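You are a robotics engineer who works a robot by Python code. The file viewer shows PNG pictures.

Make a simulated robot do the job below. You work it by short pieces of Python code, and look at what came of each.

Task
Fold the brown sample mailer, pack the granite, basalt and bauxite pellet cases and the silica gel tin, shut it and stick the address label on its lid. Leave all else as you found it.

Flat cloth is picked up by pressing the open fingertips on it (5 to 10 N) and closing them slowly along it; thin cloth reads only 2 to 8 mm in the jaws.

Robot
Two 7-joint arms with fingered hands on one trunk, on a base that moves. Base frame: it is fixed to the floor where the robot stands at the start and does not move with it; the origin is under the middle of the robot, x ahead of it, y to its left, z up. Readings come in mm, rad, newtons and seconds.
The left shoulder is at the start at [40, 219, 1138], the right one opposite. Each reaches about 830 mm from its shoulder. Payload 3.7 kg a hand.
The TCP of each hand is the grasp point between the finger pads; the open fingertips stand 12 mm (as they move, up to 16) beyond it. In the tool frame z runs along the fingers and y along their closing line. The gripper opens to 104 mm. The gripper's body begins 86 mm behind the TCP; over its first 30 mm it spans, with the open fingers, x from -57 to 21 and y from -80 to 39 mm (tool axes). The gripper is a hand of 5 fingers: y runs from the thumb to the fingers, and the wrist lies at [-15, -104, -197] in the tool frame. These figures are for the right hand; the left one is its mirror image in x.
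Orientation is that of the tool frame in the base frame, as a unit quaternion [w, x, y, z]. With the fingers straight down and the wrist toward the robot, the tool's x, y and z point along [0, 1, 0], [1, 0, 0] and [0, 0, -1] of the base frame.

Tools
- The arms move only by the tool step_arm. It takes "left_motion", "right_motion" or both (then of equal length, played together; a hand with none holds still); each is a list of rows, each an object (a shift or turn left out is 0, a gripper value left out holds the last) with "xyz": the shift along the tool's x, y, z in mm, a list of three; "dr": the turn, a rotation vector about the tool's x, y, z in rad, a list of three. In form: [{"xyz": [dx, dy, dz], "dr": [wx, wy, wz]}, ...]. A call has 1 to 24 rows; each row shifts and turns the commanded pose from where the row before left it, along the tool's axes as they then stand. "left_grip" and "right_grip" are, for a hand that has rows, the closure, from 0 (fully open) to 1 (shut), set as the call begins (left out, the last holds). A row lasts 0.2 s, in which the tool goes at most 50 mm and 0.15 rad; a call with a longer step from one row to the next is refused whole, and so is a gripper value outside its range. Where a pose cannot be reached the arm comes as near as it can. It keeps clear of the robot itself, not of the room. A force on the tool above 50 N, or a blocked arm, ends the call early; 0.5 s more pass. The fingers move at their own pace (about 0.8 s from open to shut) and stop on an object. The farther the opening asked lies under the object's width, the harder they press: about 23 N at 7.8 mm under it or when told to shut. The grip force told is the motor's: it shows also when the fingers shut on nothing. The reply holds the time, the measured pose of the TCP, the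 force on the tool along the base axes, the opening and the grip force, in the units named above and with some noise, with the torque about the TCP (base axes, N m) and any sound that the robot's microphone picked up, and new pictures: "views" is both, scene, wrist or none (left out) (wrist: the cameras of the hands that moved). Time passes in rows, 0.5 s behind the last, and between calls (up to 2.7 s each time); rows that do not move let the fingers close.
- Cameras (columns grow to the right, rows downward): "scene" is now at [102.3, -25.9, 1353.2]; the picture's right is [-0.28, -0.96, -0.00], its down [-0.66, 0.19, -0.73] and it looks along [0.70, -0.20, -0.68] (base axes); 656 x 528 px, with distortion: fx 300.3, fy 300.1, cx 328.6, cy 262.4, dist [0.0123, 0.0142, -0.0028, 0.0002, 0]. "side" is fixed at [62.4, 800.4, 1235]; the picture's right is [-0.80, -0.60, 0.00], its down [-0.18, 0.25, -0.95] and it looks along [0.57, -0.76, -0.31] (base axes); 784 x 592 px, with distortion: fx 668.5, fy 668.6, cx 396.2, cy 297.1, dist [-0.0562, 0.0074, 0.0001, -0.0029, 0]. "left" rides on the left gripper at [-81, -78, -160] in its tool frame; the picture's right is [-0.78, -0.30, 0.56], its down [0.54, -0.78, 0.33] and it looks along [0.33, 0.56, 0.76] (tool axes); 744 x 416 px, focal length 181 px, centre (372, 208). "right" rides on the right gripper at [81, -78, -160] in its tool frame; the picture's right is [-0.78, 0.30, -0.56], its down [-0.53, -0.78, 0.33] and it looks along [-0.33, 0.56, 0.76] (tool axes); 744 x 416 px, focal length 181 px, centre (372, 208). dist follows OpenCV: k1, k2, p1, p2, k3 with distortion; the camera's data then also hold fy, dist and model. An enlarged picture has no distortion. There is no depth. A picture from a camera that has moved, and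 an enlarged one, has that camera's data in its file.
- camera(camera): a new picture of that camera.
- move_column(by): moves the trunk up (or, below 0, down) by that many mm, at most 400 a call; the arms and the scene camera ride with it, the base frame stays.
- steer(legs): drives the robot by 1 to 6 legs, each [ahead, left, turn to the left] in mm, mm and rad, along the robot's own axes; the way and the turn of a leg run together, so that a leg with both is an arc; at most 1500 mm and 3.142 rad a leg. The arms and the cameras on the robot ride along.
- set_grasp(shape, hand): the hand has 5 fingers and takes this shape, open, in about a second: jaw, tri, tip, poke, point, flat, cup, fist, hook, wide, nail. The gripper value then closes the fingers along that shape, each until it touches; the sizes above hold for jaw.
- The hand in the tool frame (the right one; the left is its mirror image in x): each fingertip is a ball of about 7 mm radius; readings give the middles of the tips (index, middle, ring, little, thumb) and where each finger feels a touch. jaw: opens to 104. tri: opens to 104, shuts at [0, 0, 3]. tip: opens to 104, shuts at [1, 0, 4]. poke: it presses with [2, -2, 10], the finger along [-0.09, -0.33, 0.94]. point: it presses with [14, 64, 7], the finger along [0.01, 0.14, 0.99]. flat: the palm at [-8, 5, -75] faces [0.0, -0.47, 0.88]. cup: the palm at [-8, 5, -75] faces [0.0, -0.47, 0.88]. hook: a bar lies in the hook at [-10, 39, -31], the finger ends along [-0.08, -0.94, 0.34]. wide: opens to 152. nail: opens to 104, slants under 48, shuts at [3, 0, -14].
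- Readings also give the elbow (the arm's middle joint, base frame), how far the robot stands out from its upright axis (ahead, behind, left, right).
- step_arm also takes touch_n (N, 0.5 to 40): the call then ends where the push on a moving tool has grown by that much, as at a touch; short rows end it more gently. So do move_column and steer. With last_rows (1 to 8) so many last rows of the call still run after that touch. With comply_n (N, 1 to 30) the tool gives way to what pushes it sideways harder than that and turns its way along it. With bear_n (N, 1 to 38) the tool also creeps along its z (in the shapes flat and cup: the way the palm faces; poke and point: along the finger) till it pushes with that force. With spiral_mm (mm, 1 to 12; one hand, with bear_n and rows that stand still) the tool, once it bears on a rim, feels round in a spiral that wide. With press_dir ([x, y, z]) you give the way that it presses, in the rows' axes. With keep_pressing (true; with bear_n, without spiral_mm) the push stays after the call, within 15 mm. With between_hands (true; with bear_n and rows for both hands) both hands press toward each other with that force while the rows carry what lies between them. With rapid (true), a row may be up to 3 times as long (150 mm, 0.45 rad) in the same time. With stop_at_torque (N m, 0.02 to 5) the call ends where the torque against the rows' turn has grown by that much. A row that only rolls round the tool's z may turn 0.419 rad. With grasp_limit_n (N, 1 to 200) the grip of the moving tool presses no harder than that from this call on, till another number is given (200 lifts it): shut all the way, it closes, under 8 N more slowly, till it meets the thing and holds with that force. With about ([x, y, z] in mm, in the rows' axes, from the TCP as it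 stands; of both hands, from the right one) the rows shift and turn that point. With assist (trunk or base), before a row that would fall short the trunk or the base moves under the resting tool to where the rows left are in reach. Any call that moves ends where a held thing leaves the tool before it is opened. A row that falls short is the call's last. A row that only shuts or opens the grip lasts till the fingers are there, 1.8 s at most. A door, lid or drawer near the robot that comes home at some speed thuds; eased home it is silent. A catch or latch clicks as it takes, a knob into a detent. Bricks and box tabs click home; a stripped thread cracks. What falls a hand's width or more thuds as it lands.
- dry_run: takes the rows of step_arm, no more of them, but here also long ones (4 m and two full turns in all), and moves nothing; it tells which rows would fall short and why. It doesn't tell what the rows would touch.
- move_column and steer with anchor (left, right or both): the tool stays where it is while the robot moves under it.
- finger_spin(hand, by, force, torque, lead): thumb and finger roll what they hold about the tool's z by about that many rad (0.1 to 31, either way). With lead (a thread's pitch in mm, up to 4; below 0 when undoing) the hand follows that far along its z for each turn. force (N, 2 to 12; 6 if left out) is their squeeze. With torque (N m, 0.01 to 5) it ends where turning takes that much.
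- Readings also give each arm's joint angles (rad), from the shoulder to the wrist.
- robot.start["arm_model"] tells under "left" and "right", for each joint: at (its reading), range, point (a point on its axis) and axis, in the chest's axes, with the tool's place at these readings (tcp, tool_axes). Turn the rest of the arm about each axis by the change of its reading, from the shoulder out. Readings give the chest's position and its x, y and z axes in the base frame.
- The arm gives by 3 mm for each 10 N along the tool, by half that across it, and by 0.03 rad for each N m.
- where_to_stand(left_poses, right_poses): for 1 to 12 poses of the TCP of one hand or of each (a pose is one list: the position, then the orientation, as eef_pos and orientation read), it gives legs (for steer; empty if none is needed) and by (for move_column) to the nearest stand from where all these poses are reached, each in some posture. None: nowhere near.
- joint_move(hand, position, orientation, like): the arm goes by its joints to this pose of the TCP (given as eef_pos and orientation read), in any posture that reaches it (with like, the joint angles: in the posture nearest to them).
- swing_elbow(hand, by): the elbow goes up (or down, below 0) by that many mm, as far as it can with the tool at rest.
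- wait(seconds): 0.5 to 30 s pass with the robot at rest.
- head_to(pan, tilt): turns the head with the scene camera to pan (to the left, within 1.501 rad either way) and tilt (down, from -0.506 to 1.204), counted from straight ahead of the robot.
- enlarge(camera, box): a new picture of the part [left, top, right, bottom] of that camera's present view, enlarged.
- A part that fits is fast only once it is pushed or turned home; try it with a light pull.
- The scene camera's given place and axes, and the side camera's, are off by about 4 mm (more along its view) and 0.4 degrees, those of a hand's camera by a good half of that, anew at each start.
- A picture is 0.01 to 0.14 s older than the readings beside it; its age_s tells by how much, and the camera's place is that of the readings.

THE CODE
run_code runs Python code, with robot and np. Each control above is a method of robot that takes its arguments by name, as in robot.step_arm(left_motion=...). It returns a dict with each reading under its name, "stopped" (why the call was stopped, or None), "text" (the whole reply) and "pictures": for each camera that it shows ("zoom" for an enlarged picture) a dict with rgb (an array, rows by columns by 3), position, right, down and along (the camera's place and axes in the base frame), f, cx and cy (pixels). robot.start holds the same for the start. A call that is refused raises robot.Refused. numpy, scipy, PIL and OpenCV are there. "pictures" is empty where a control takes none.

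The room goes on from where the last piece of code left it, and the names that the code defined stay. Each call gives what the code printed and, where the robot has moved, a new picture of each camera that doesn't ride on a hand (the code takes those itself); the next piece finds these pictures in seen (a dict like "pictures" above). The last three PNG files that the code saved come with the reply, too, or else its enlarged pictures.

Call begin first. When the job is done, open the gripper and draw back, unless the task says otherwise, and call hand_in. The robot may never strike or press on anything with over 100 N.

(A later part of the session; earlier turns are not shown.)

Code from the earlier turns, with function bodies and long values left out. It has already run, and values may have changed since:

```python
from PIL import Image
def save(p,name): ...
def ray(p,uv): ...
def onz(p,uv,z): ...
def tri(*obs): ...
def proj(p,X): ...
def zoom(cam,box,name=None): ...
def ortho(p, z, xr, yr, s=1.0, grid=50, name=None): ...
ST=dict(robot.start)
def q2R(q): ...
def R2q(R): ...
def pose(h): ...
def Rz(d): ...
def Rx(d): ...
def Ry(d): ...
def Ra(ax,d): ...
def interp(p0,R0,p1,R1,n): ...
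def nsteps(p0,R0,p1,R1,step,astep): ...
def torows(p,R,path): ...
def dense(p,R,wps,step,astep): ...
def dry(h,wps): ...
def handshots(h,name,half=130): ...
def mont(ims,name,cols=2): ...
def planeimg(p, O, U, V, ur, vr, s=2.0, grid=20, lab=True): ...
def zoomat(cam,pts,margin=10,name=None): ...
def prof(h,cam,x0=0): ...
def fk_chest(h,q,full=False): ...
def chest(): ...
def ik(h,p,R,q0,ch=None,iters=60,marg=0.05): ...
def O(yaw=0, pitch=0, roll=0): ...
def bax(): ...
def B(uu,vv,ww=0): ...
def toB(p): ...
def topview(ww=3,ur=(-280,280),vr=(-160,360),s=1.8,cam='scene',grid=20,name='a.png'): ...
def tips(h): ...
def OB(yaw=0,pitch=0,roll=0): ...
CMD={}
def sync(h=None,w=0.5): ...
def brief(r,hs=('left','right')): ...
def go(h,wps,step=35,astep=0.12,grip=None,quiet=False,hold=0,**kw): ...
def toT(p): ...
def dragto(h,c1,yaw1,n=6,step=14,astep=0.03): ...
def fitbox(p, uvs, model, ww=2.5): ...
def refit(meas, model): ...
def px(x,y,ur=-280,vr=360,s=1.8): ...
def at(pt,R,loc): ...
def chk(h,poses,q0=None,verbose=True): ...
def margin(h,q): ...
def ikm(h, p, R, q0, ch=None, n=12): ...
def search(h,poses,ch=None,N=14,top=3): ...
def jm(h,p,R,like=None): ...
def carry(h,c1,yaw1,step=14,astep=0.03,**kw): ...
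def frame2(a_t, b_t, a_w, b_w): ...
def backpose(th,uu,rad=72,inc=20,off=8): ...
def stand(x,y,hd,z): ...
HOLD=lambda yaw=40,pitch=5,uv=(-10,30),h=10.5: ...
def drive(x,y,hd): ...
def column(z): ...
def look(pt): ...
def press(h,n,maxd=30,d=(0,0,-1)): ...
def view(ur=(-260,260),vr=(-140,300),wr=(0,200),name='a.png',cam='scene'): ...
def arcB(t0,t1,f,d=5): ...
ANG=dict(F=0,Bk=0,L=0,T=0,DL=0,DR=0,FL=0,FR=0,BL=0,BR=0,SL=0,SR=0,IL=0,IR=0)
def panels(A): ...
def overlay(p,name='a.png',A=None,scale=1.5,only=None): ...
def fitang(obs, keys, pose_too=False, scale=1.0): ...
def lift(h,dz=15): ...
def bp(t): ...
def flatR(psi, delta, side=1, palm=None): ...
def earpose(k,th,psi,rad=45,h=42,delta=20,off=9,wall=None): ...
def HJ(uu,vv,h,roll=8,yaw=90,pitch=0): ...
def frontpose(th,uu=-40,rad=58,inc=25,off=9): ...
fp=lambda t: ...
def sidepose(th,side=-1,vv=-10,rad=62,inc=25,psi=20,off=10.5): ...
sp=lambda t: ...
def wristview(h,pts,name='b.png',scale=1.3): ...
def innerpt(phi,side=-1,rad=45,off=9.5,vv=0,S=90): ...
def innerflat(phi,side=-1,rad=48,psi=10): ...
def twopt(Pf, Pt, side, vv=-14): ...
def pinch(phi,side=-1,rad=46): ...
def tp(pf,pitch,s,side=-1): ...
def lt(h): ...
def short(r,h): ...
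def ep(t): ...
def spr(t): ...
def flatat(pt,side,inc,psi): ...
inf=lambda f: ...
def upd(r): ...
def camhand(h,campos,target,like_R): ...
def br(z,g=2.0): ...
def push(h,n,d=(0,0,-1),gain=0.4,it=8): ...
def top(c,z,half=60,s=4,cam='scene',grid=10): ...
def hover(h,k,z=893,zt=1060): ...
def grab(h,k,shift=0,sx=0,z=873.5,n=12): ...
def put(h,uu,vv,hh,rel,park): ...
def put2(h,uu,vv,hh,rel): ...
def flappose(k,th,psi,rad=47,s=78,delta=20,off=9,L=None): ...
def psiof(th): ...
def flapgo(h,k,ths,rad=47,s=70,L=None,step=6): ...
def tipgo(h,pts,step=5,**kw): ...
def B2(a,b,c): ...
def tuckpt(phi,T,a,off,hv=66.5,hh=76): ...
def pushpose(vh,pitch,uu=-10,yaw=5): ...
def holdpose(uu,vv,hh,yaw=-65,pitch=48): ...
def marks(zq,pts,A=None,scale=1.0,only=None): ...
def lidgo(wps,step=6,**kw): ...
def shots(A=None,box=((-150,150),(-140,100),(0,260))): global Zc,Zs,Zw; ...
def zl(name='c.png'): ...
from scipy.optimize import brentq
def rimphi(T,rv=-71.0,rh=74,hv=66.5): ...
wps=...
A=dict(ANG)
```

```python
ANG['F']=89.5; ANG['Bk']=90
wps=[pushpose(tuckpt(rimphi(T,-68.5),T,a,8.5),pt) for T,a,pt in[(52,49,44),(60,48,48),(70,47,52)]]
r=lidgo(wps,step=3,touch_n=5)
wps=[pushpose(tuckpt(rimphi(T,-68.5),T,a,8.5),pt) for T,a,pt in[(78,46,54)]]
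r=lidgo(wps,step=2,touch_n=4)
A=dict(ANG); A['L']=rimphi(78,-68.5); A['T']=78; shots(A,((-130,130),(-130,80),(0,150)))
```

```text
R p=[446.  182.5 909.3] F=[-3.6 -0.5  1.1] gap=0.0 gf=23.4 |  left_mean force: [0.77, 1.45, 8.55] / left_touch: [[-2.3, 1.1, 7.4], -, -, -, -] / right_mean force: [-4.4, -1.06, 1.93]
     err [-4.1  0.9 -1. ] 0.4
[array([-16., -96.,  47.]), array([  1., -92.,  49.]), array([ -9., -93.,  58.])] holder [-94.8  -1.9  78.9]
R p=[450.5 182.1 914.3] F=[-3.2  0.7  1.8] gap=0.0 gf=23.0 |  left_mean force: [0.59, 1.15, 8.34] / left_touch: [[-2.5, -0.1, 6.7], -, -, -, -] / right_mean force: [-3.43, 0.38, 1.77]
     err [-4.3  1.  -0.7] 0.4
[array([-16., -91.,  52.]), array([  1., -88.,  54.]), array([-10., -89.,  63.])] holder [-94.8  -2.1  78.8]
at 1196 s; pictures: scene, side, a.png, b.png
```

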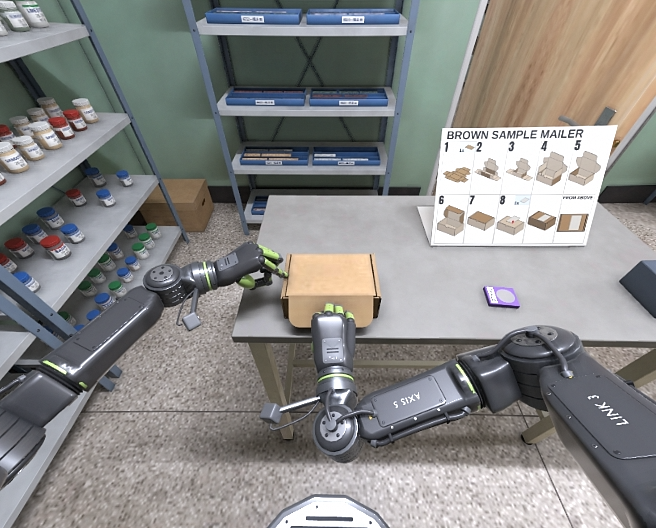

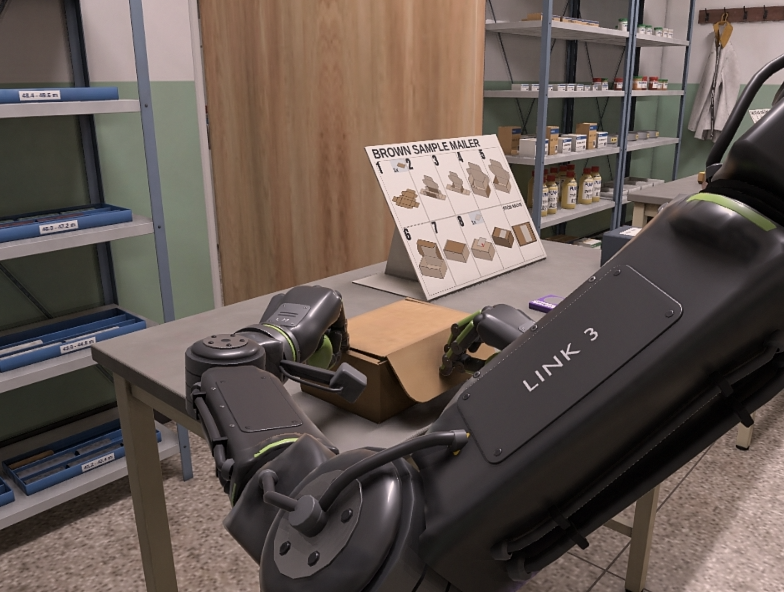

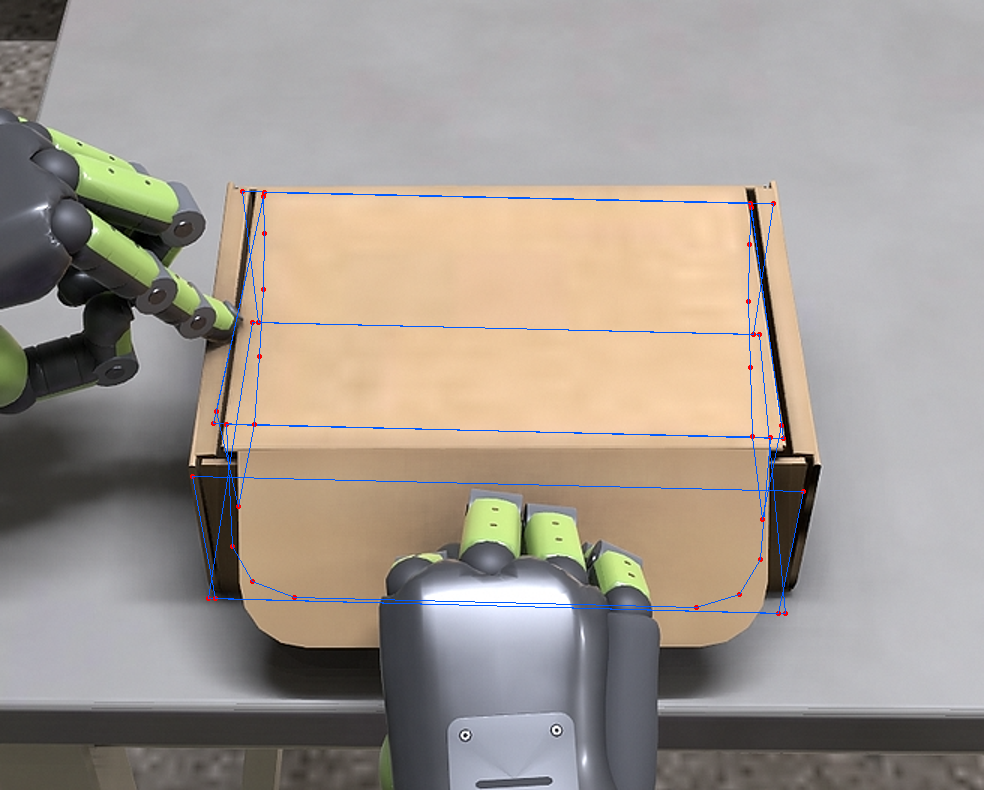

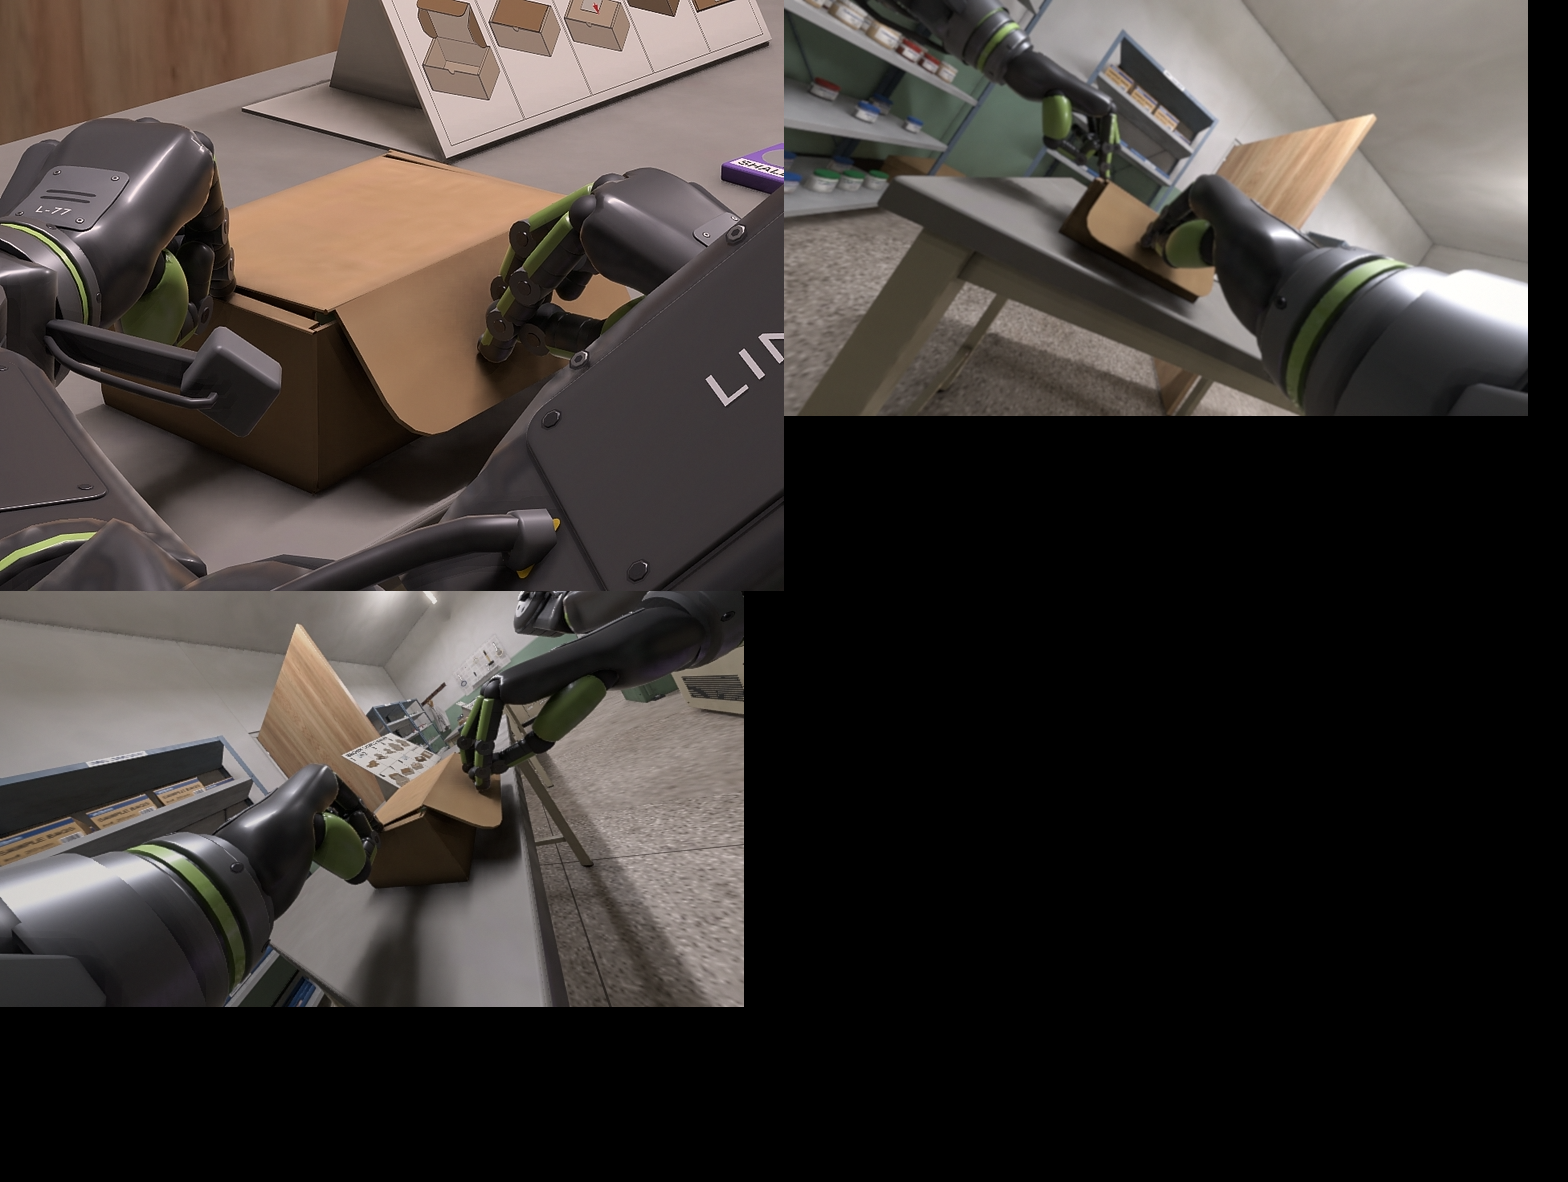

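```python
ANG['L']=87; ANG['T']=55
fitang([(Zs,(201,460),'F',1),(Zs,(806,458),'F',2),(Zs,(792,590),'F',3),(Zs,(254,188),'L',0),(Zs,(747,187),'L',3),(Zs,(224,448),'L',1),(Zs,(786,447),'L',2),(Zs,(306,647),'T',3),(Zs,(700,646),'T',4)],['L','T','F','Bk'],pose_too=True,scale=1.5)
u,v,w=bax()
overlay(Zs,'a.png',only=['F','Bk','L','T','base','SL','SR'])
print([toB(t).round(1) for t in tips('right')], toB(tips('left')[0]))
o,e,n,t=panels(ANG)['_T']; print([np.round([(q-o)@e,(q-o)@n],1) for q in tips('right')])
```

```text
{'L': 87.4, 'T': 54.7, 'F': 93.2, 'Bk': 90.4} res [ 1.4  0.   0.2  0.1 -5.7  0.8  3.6  0.2 -2.6  0.1  1.5  1.6 -1.6  1.1 -2.6 -1.1  5.5 -1.4] {'c': array([546.725, 160.179, 860.   ]), 'yaw': np.float64(-4.246367004606415)}
[array([-19.5, -96.7,  52.5]), array([ -2.3, -93.7,  54.3]), array([ 12.3, -93.6,  57.4]), array([  28.4, -101.7,   66.6]), array([-13.1, -94.8,  62.7])] [-95.154  -4.63   78.781]
[array([42.4, -8.7]), array([39.2, -7.5]), array([36.6, -9.2]), array([ 34.3, -21.3]), array([ 33.1, -13.4])]
at 1196 s; pictures: a.png
```

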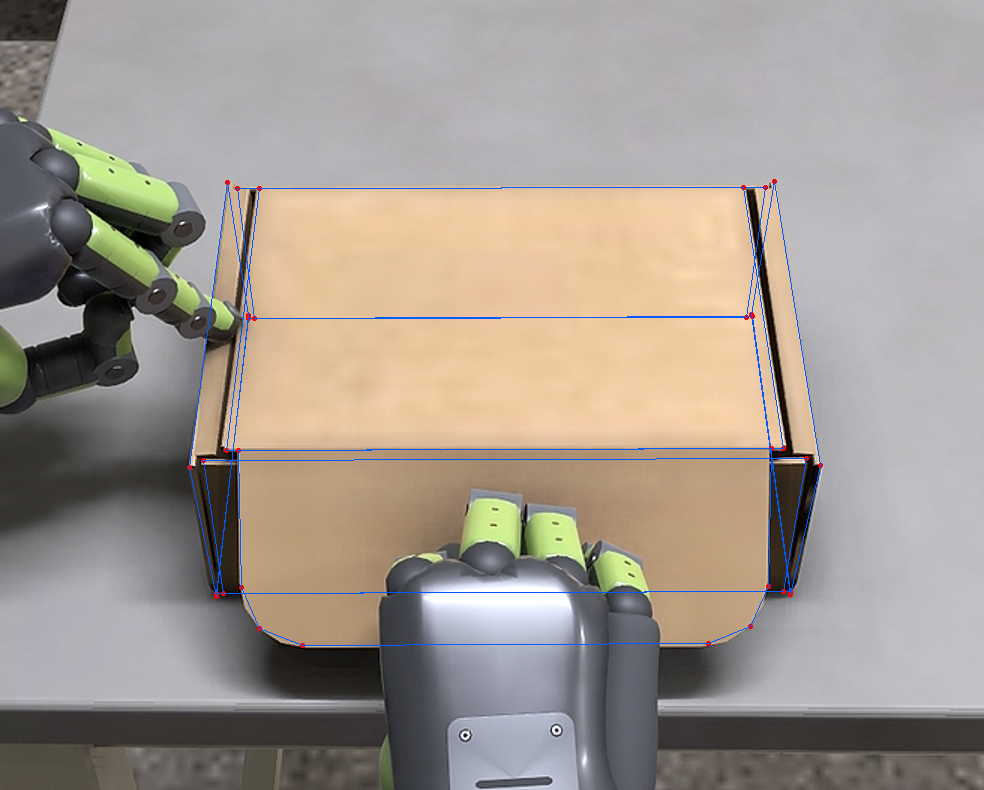

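```python
def B2(a,b,c): return B(a+3,b+0.5,c)
sync('right')
r=lidgo([pushpose(tuckpt(87,T,46,9),pt,uu=uu) for T,pt,uu in[(45,50,-14),(30,46,-18),(18,42,-25),(15,40,-35)]]+[pushpose(tuckpt(82,15,48,9),38,uu=-45)],step=4)
lift('left',14)
r=go('left',[holdpose(-101.5,-5,93)],step=4,quiet=True); sync('left')
zq=zoomat('scene',[B(a,b,c) for a in(-130,-70) for b in(-30,30) for c in(70,100)],1); I1=Image.fromarray(zq['rgb'])
r=press('left',18,maxd=16)
print(toB(tips('left')[0]))
zq=zoomat('scene',[B(a,b,c) for a in(-130,-70) for b in(-30,30) for c in(70,100)],1); mont([I1,Image.fromarray(zq['rgb'])],'c.png')
A=dict(ANG); A['L']=80; A['T']=20; shots(A,((-130,130),(-130,80),(0,150)))
```

```text
R p=[439.1 214.4 959.2] F=[-0.5  0.3 -0.8] gap=0.0 gf=23.0 |  left_mean force: [0.11, 1.08, 8.6] / left_touch: [[-1.6, 0.4, 8.4], -, -, -, -] / right_mean force: [0.61, 0.1, 0.14]
     err [ 4.  -0.8  1.1] 0.3
[array([ -51., -111.,   97.]), array([ -35., -105.,   98.]), array([ -45., -106.,  107.])] holder [-94.9  -3.6  81.2]
L p=[550.7 262.7 943.6] F=[-0.5 -0.3  2.1] gap=0.2 gf=0.1 |  left_touch: [[-1.9, -2.7, 7.6], -, -, -, -] / stopped in row 8 (left hand): the force on the tool changed by as much as was asked; the commanded pose now lies on the row's line, as far along as the tool got
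     err [0.9 1.4 3.5] 0.2
L p=[551.4 263.3 941.8] F=[ 2.5  1.2 13.9] gap=0.2 gf=0.1 |  left_touch: [[-4.9, 0.0, 8.6], -, -, -, -]
     err [0.7 0.6 7.2] 0.7
L p=[550.1 262.1 940.6] F=[ 1.3  1.2 16.2] gap=0.2 gf=0.0 |  left_touch: [[-2.9, 1.3, 8.8], -, -, -, -]
     err [-0.6 -0.6  8.2] 0.6
L p=[553.1 263.4 942.2] F=[ 1.6  1.1 17.5] gap=0.2 gf=0.2 |  left_mean force: [1.99, 1.33, 16.01] / left_touch: [[-8.3, -1.1, 6.9], -, -, -, -] / right_mean force: [-0.1, -0.45, 0.2]
[-98.222  -7.913  80.416]
at 1211 s; pictures: scene, side, c.png, a.png, b.png
```

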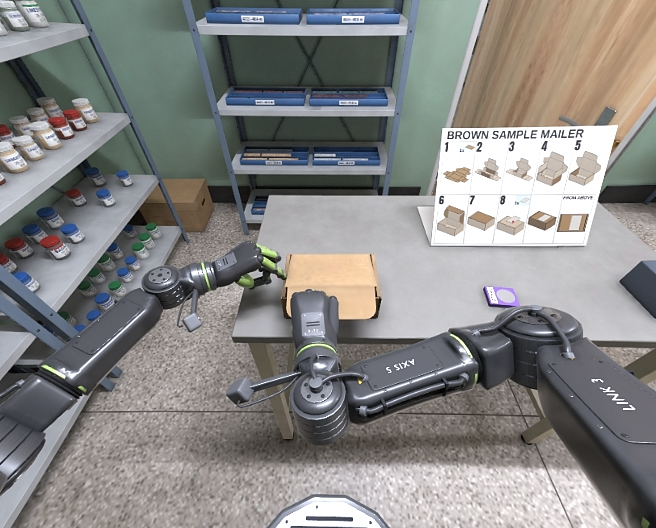

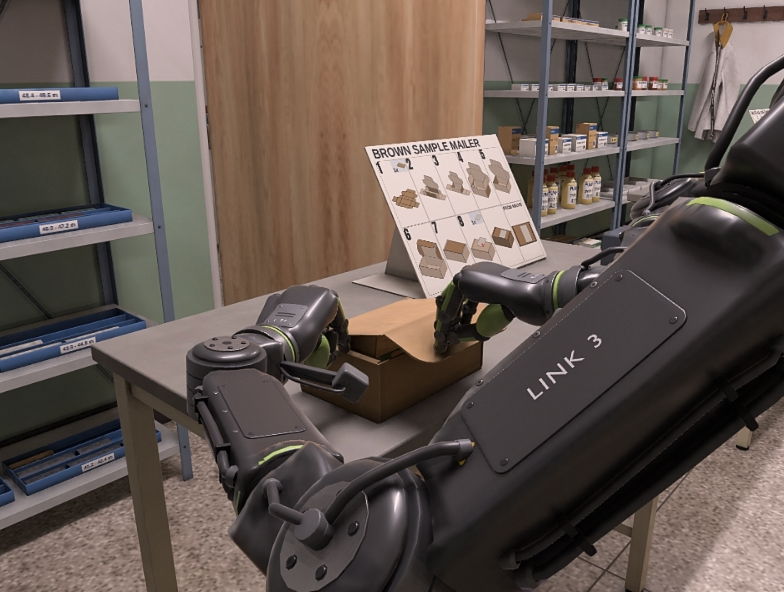

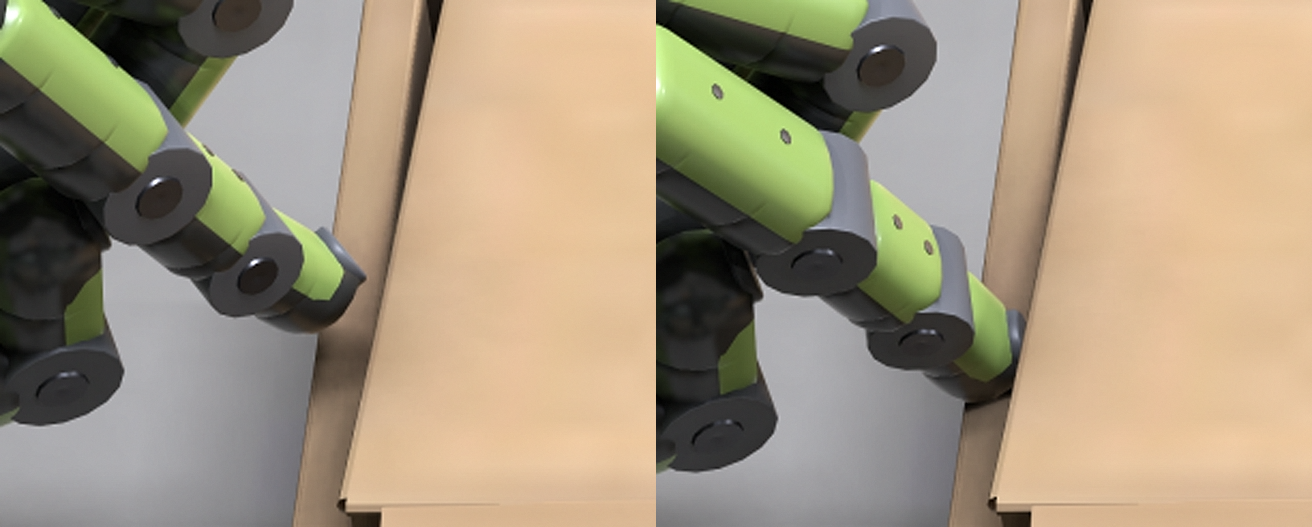

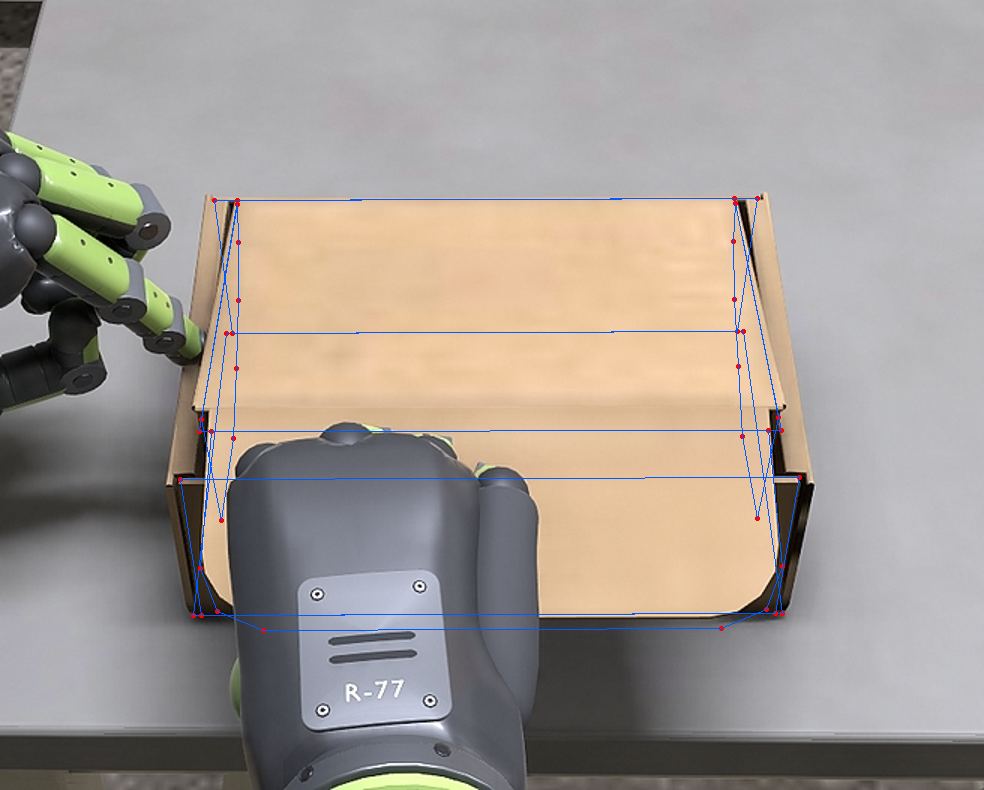

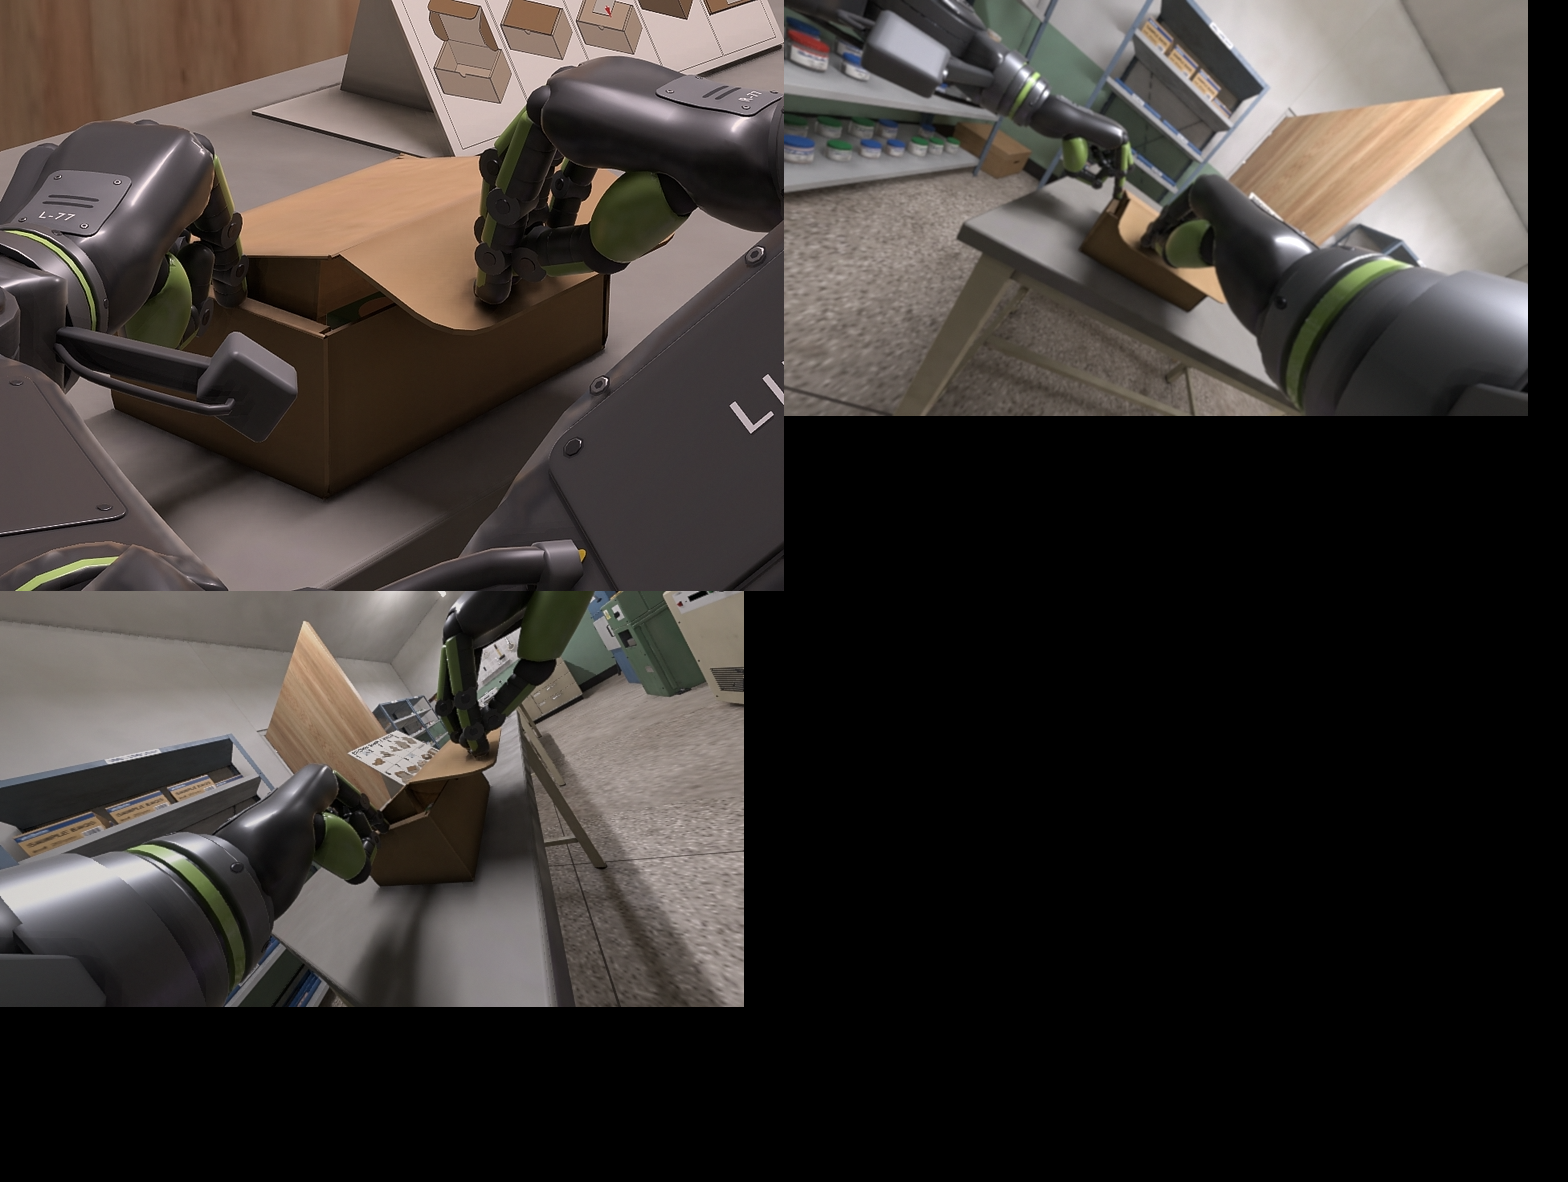

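```python
OFF=np.zeros(3)
def ftip(): 
    T_=tips('right'); return toB(T_[1])-np.array([3,0.5,0])
def fgo(path,uu=-35,step=3,gain=0.7,touch=6,yaw=5):
    # path: list of (v,h,pitch) for the middle fingertip; closed loop on the measured tip
    global OFF
    for vv,hh,pt in path:
        loc=np.array([-10.2,2.3,3.4])
        tgt=np.array([uu,vv,hh])
        r=go('right',[at(B2(*(tgt+OFF)),OB(yaw,pt),loc)],step=step,astep=0.03,quiet=True,touch_n=touch) if False else None
        p,R=CMD['right']; P1=at(B2(*(tgt+OFF)),OB(yaw,pt),loc)
        rows=torows(p,R,dense(p,R,[P1],step,0.03))
        r=upd(robot.step_arm(right_motion=rows[:24],touch_n=touch))
        if r['stopped'] or len(rows)>24:
            print('STOP',r['stopped'],len(rows)); sync('right'); OFF=np.zeros(3); brief(r); return r
        CMD['right']=P1
        m=ftip(); OFF=np.clip(OFF+gain*(tgt-m),-8,8)
        F=np.array(ST['right_wrist_force']); FL=np.array(ST['left_wrist_force'])
        print('tgt',np.round(tgt[1:],1),'got',np.round(m,1),'F(v,w)',np.round([F@v,F@w],1),'holder',np.round(FL,1),np.round(toB(tips('left')[0]),1))
    return r
def tpath(lst,off=8.5,hv=66.0): return [(*tuckpt(ph,T,a,off,hv),pt) for ph,T,a,pt in lst]
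sync('right'); print(ftip())
r=fgo(tpath([(80,35,50,42),(85,40,50,45),(86,52,49,48),(86,64,48,52),(85,74,47,55)]),step=4)
A=dict(ANG); A['L']=85; A['T']=74; shots(A,((-130,130),(-130,80),(0,150)))
```

```text
[ -37.344 -107.846   97.577]
tgt [-110.9   85.1] got [ -35.6 -108.7   83.9] F(v,w) [-0.9  0.4] holder [-1.3  2.7 16.3] [-101.7   -6.7   79.1]
tgt [-109.3   65.6] got [ -33.8 -108.4   66.2] F(v,w) [0.3 0.1] holder [-1.2  2.7 17.3] [-101.7   -6.7   79.1]
tgt [-102.8   54.3] got [ -35.2 -105.5   54.5] F(v,w) [-0.4  0. ] holder [-1.7  2.8 16.2] [-101.7   -6.7   79.1]
tgt [-95.   47.7] got [-34.9 -98.3  47.9] F(v,w) [-4.7  2.3] holder [ 0.2  2.5 15.9] [-101.    -6.6   77.9]
tgt [-88.3  46.5] got [-36.2 -93.8  47.5] F(v,w) [-8.8  3.3] holder [ 1.2  1.5 15.6] [-101.2   -6.5   77.8]
at 1219 s; pictures: scene, side, a.png, b.png
```

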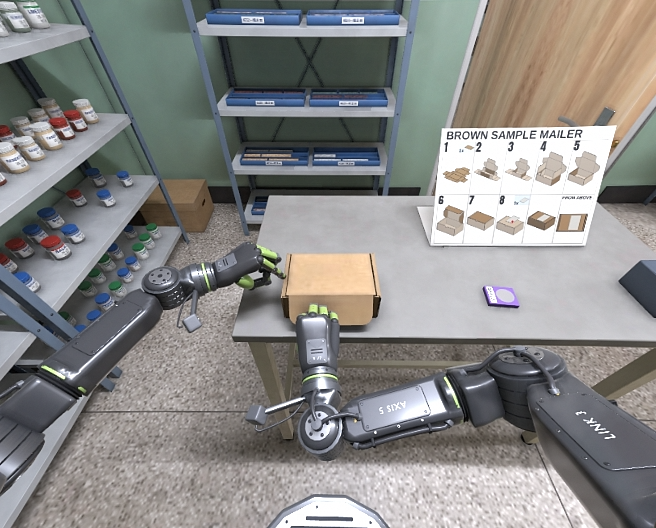

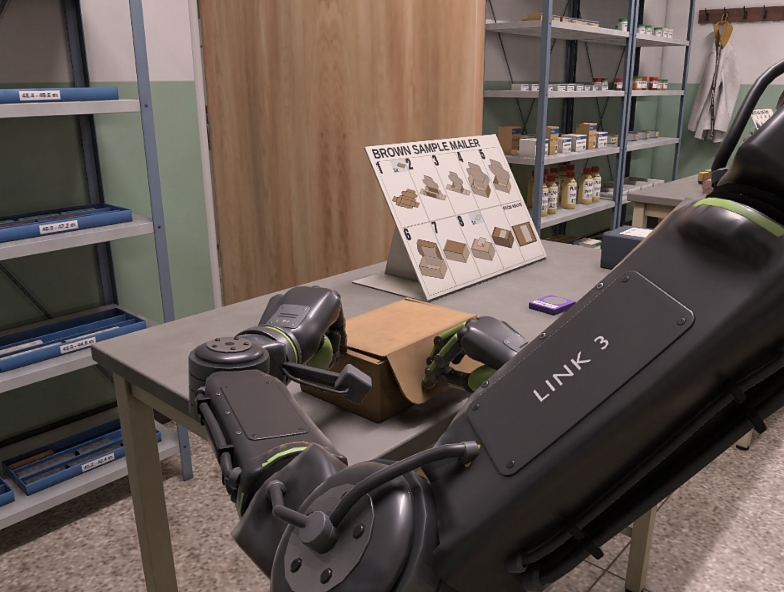

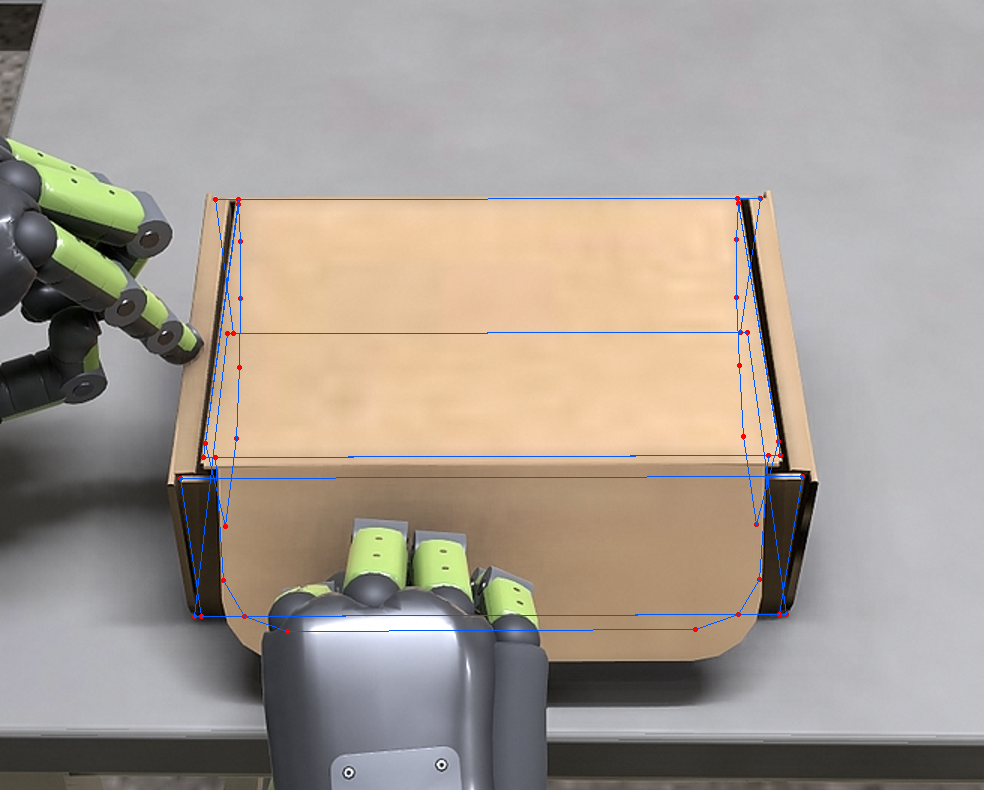

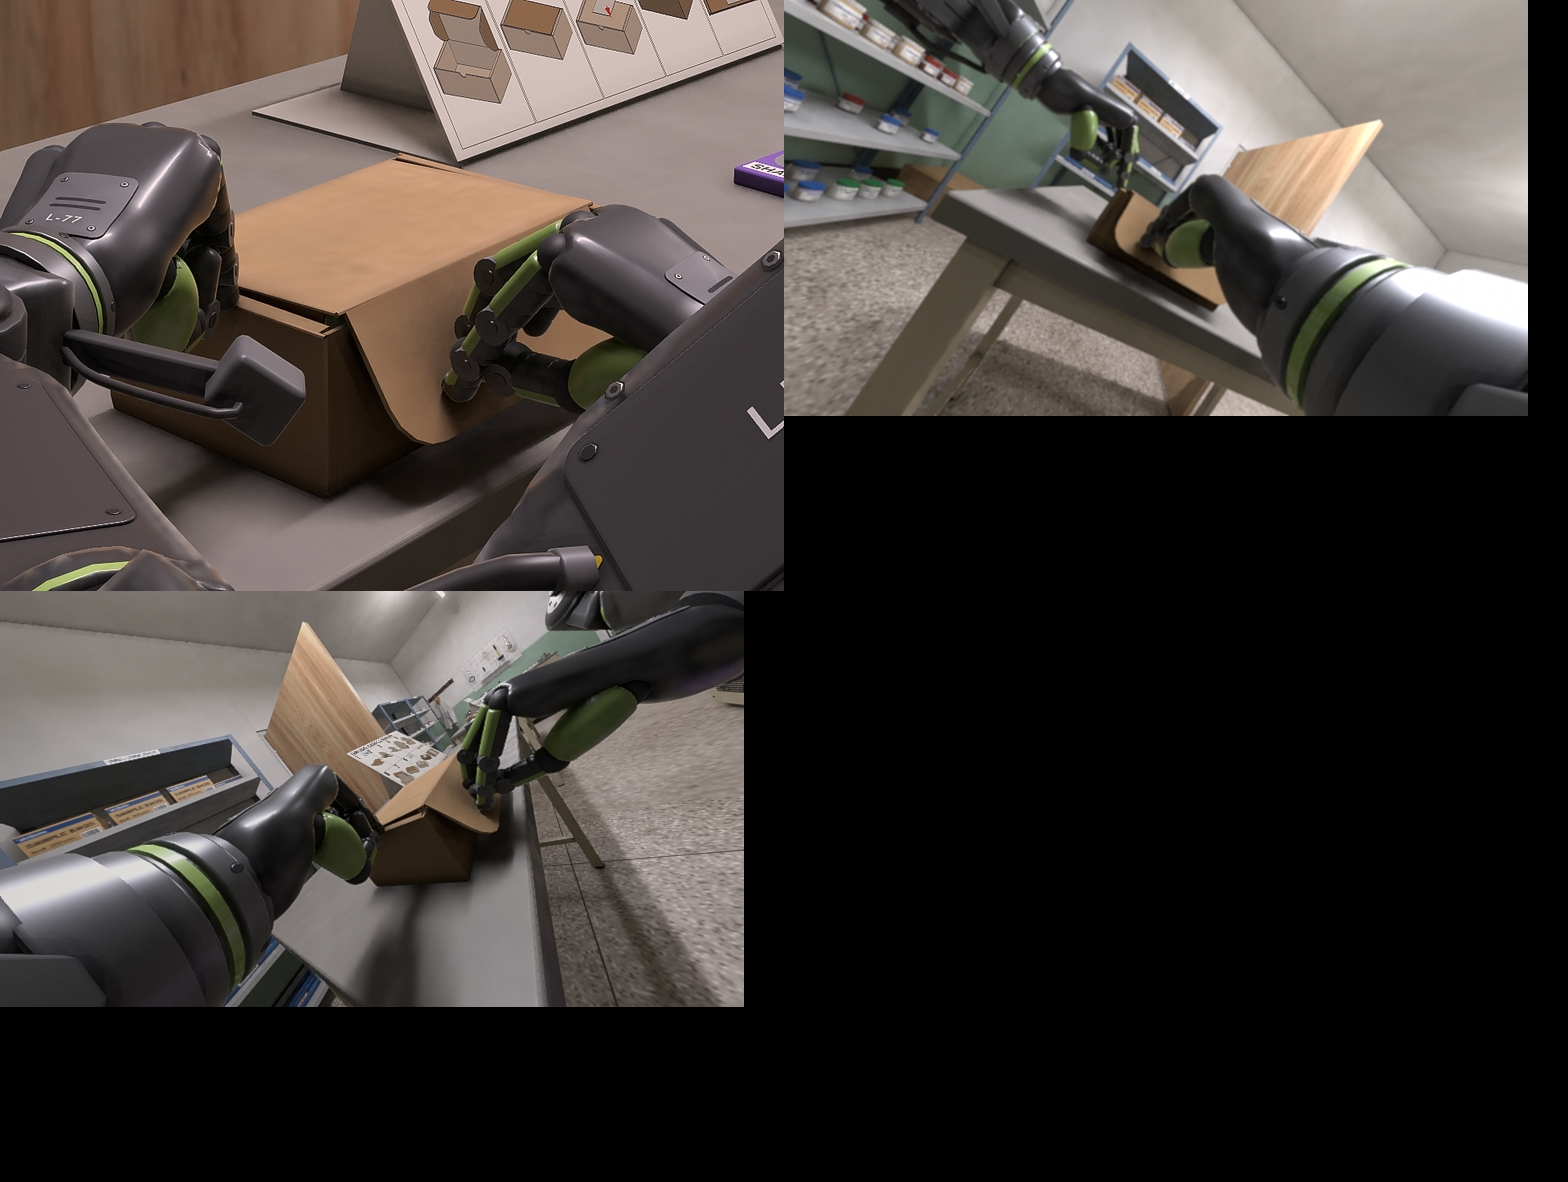

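```python
a=zoomat('side',[B(a,b,c) for a in(-105,-70) for b in(-90,-45) for c in(50,95)],1)
b=zoomat('left',[B(a,b,c) for a in(-105,-70) for b in(-100,-40) for c in(40,95)],1)
c=zoomat('scene',[B(a,b,c) for a in(-110,-70) for b in(-85,-45) for c in(55,90)],1)
d=zoomat('scene',[B(a,b,c) for a in(70,110) for b in(-85,-45) for c in(55,90)],1)
mont([Image.fromarray(q['rgb']) for q in(a,b,c,d)],'a.png')
r=upd(robot.wait(seconds=0.5)); brief(r); print(ST['right_fingertips'])
```

```text
L p=[549.2 263.8 940.9] F=[ 1.3  2.5 14.6] gap=0.2 gf=0.1 | R p=[453.4 211.9 907.8] F=[-8.6 -0.1  3.9] gap=0.0 gf=22.5 |  left_mean force: [1.4, 2.2, 14.97] / left_touch: [[-4.4, 1.4, 9.8], -, -, -, -] / right_mean force: [-7.95, -0.88, 2.94]
[[4.7, -0.8, 2.0], [-11.7, 1.3, 2.3], [-27.2, 4.0, 0.3], [-42.9, 6.1, -12.4], [-1.4, 8.2, -3.4]]
at 1219 s; pictures: scene, side, a.png
```

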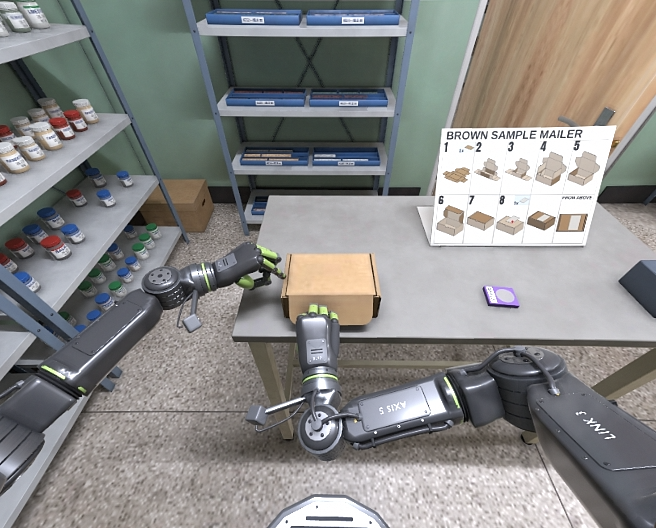

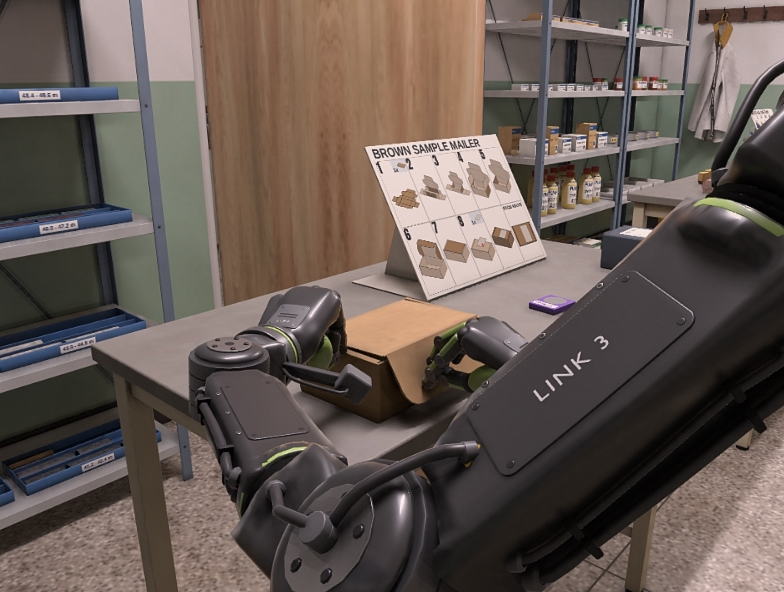

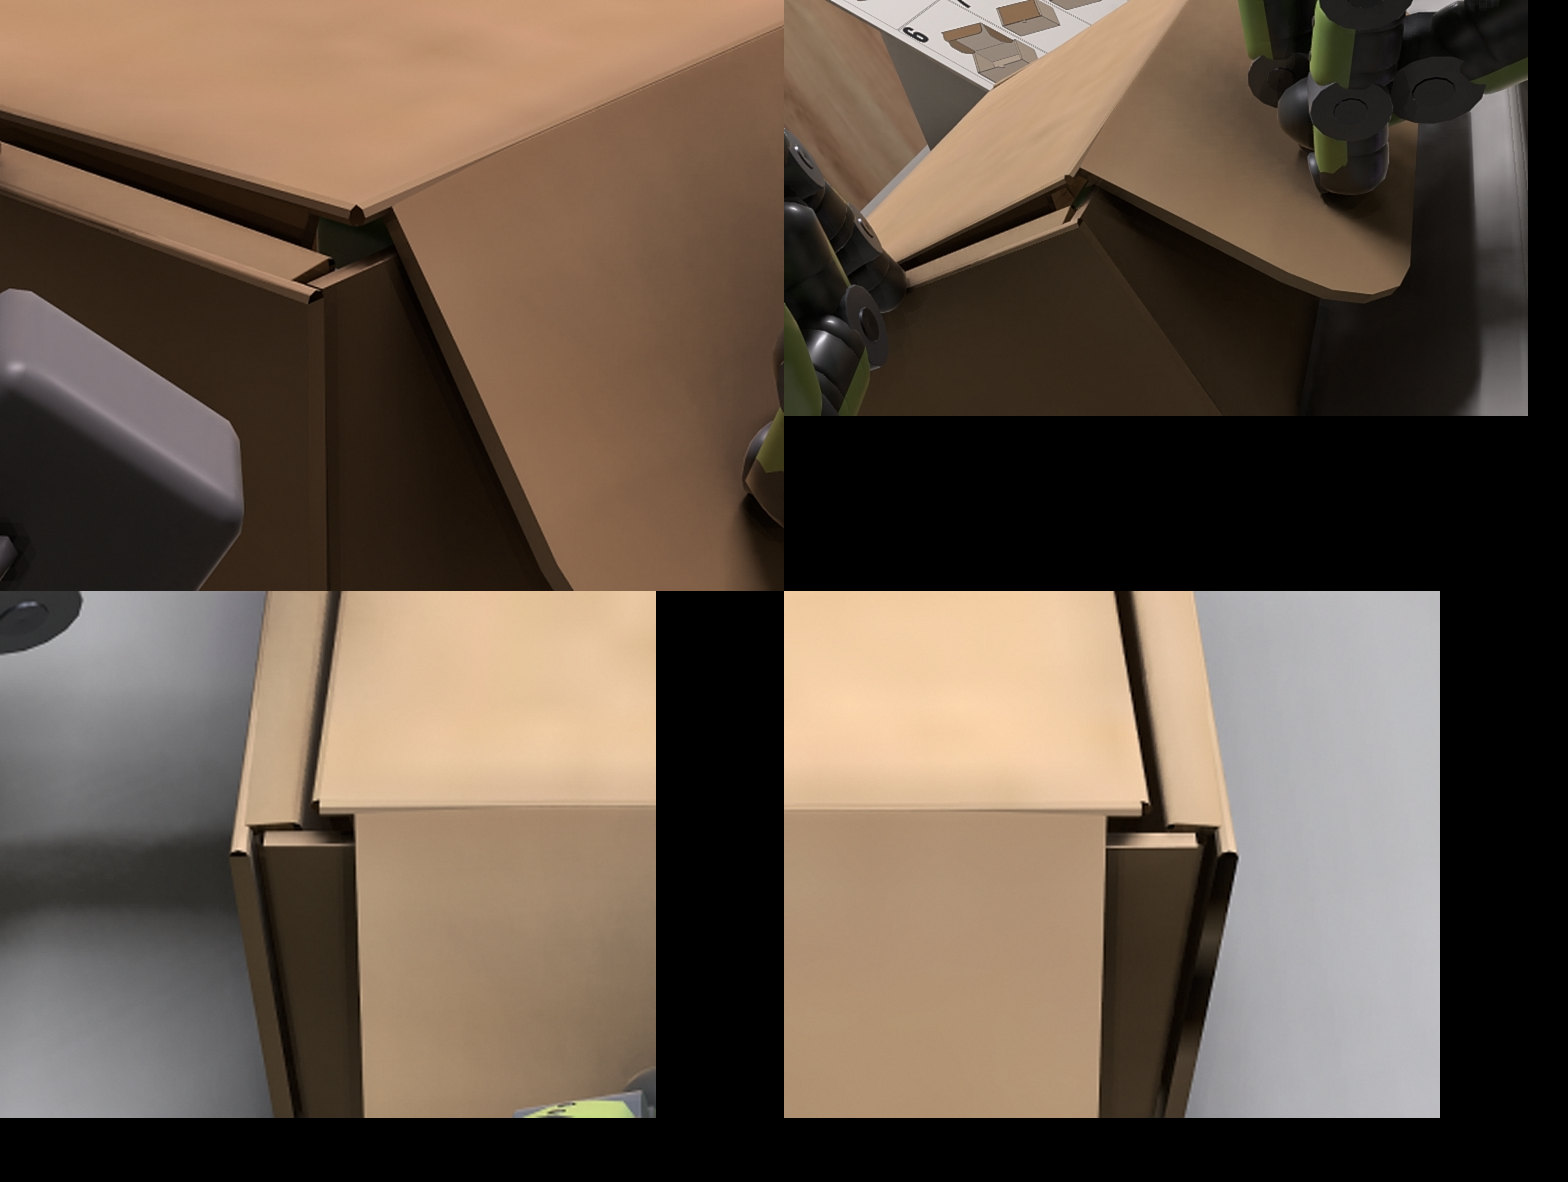

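```python
OFF=np.zeros(3)
r=go('right',[at(B2(-35,-105,50),OB(5,52),[-10.2,2.3,3.4]),at(B2(-35,-135,62),OB(5,48),[-10.2,2.3,3.4]),at(B2(-35,-160,95),OB(5,40),[-10.2,2.3,3.4])],step=5,hold=3)
upd(robot.wait(seconds=1.5)); brief(ST if False else r)
A=dict(ANG); A['L']=72; A['T']=35; shots(A,((-130,130),(-150,80),(0,150)))
```

```text
R p=[385.3 215.3 957.1] F=[-0.4 -0.4 -0.3] gap=0.0 gf=23.2 |  left_mean force: [-0.71, 2.07, 16.38] / left_touch: [[-4.3, 1.0, 10.1], -, -, -, -] / right_mean force: [0.37, -0.02, 0.01]
     err [-0.7  1.3  1. ] 0.1
L p=[549.4 263.6 940.9] F=[-0.7  1.6 16.3] gap=0.2 gf=0.0 | R p=[385.3 215.2 957. ] F=[0.3 0.4 0.3] gap=0.0 gf=23.5 |  left_mean force: [-0.71, 2.07, 16.38] / left_touch: [[-4.3, 1.0, 10.1], -, -, -, -] / right_mean force: [0.37, -0.02, 0.01]
at 1225 s; pictures: scene, side, a.png, b.png
```

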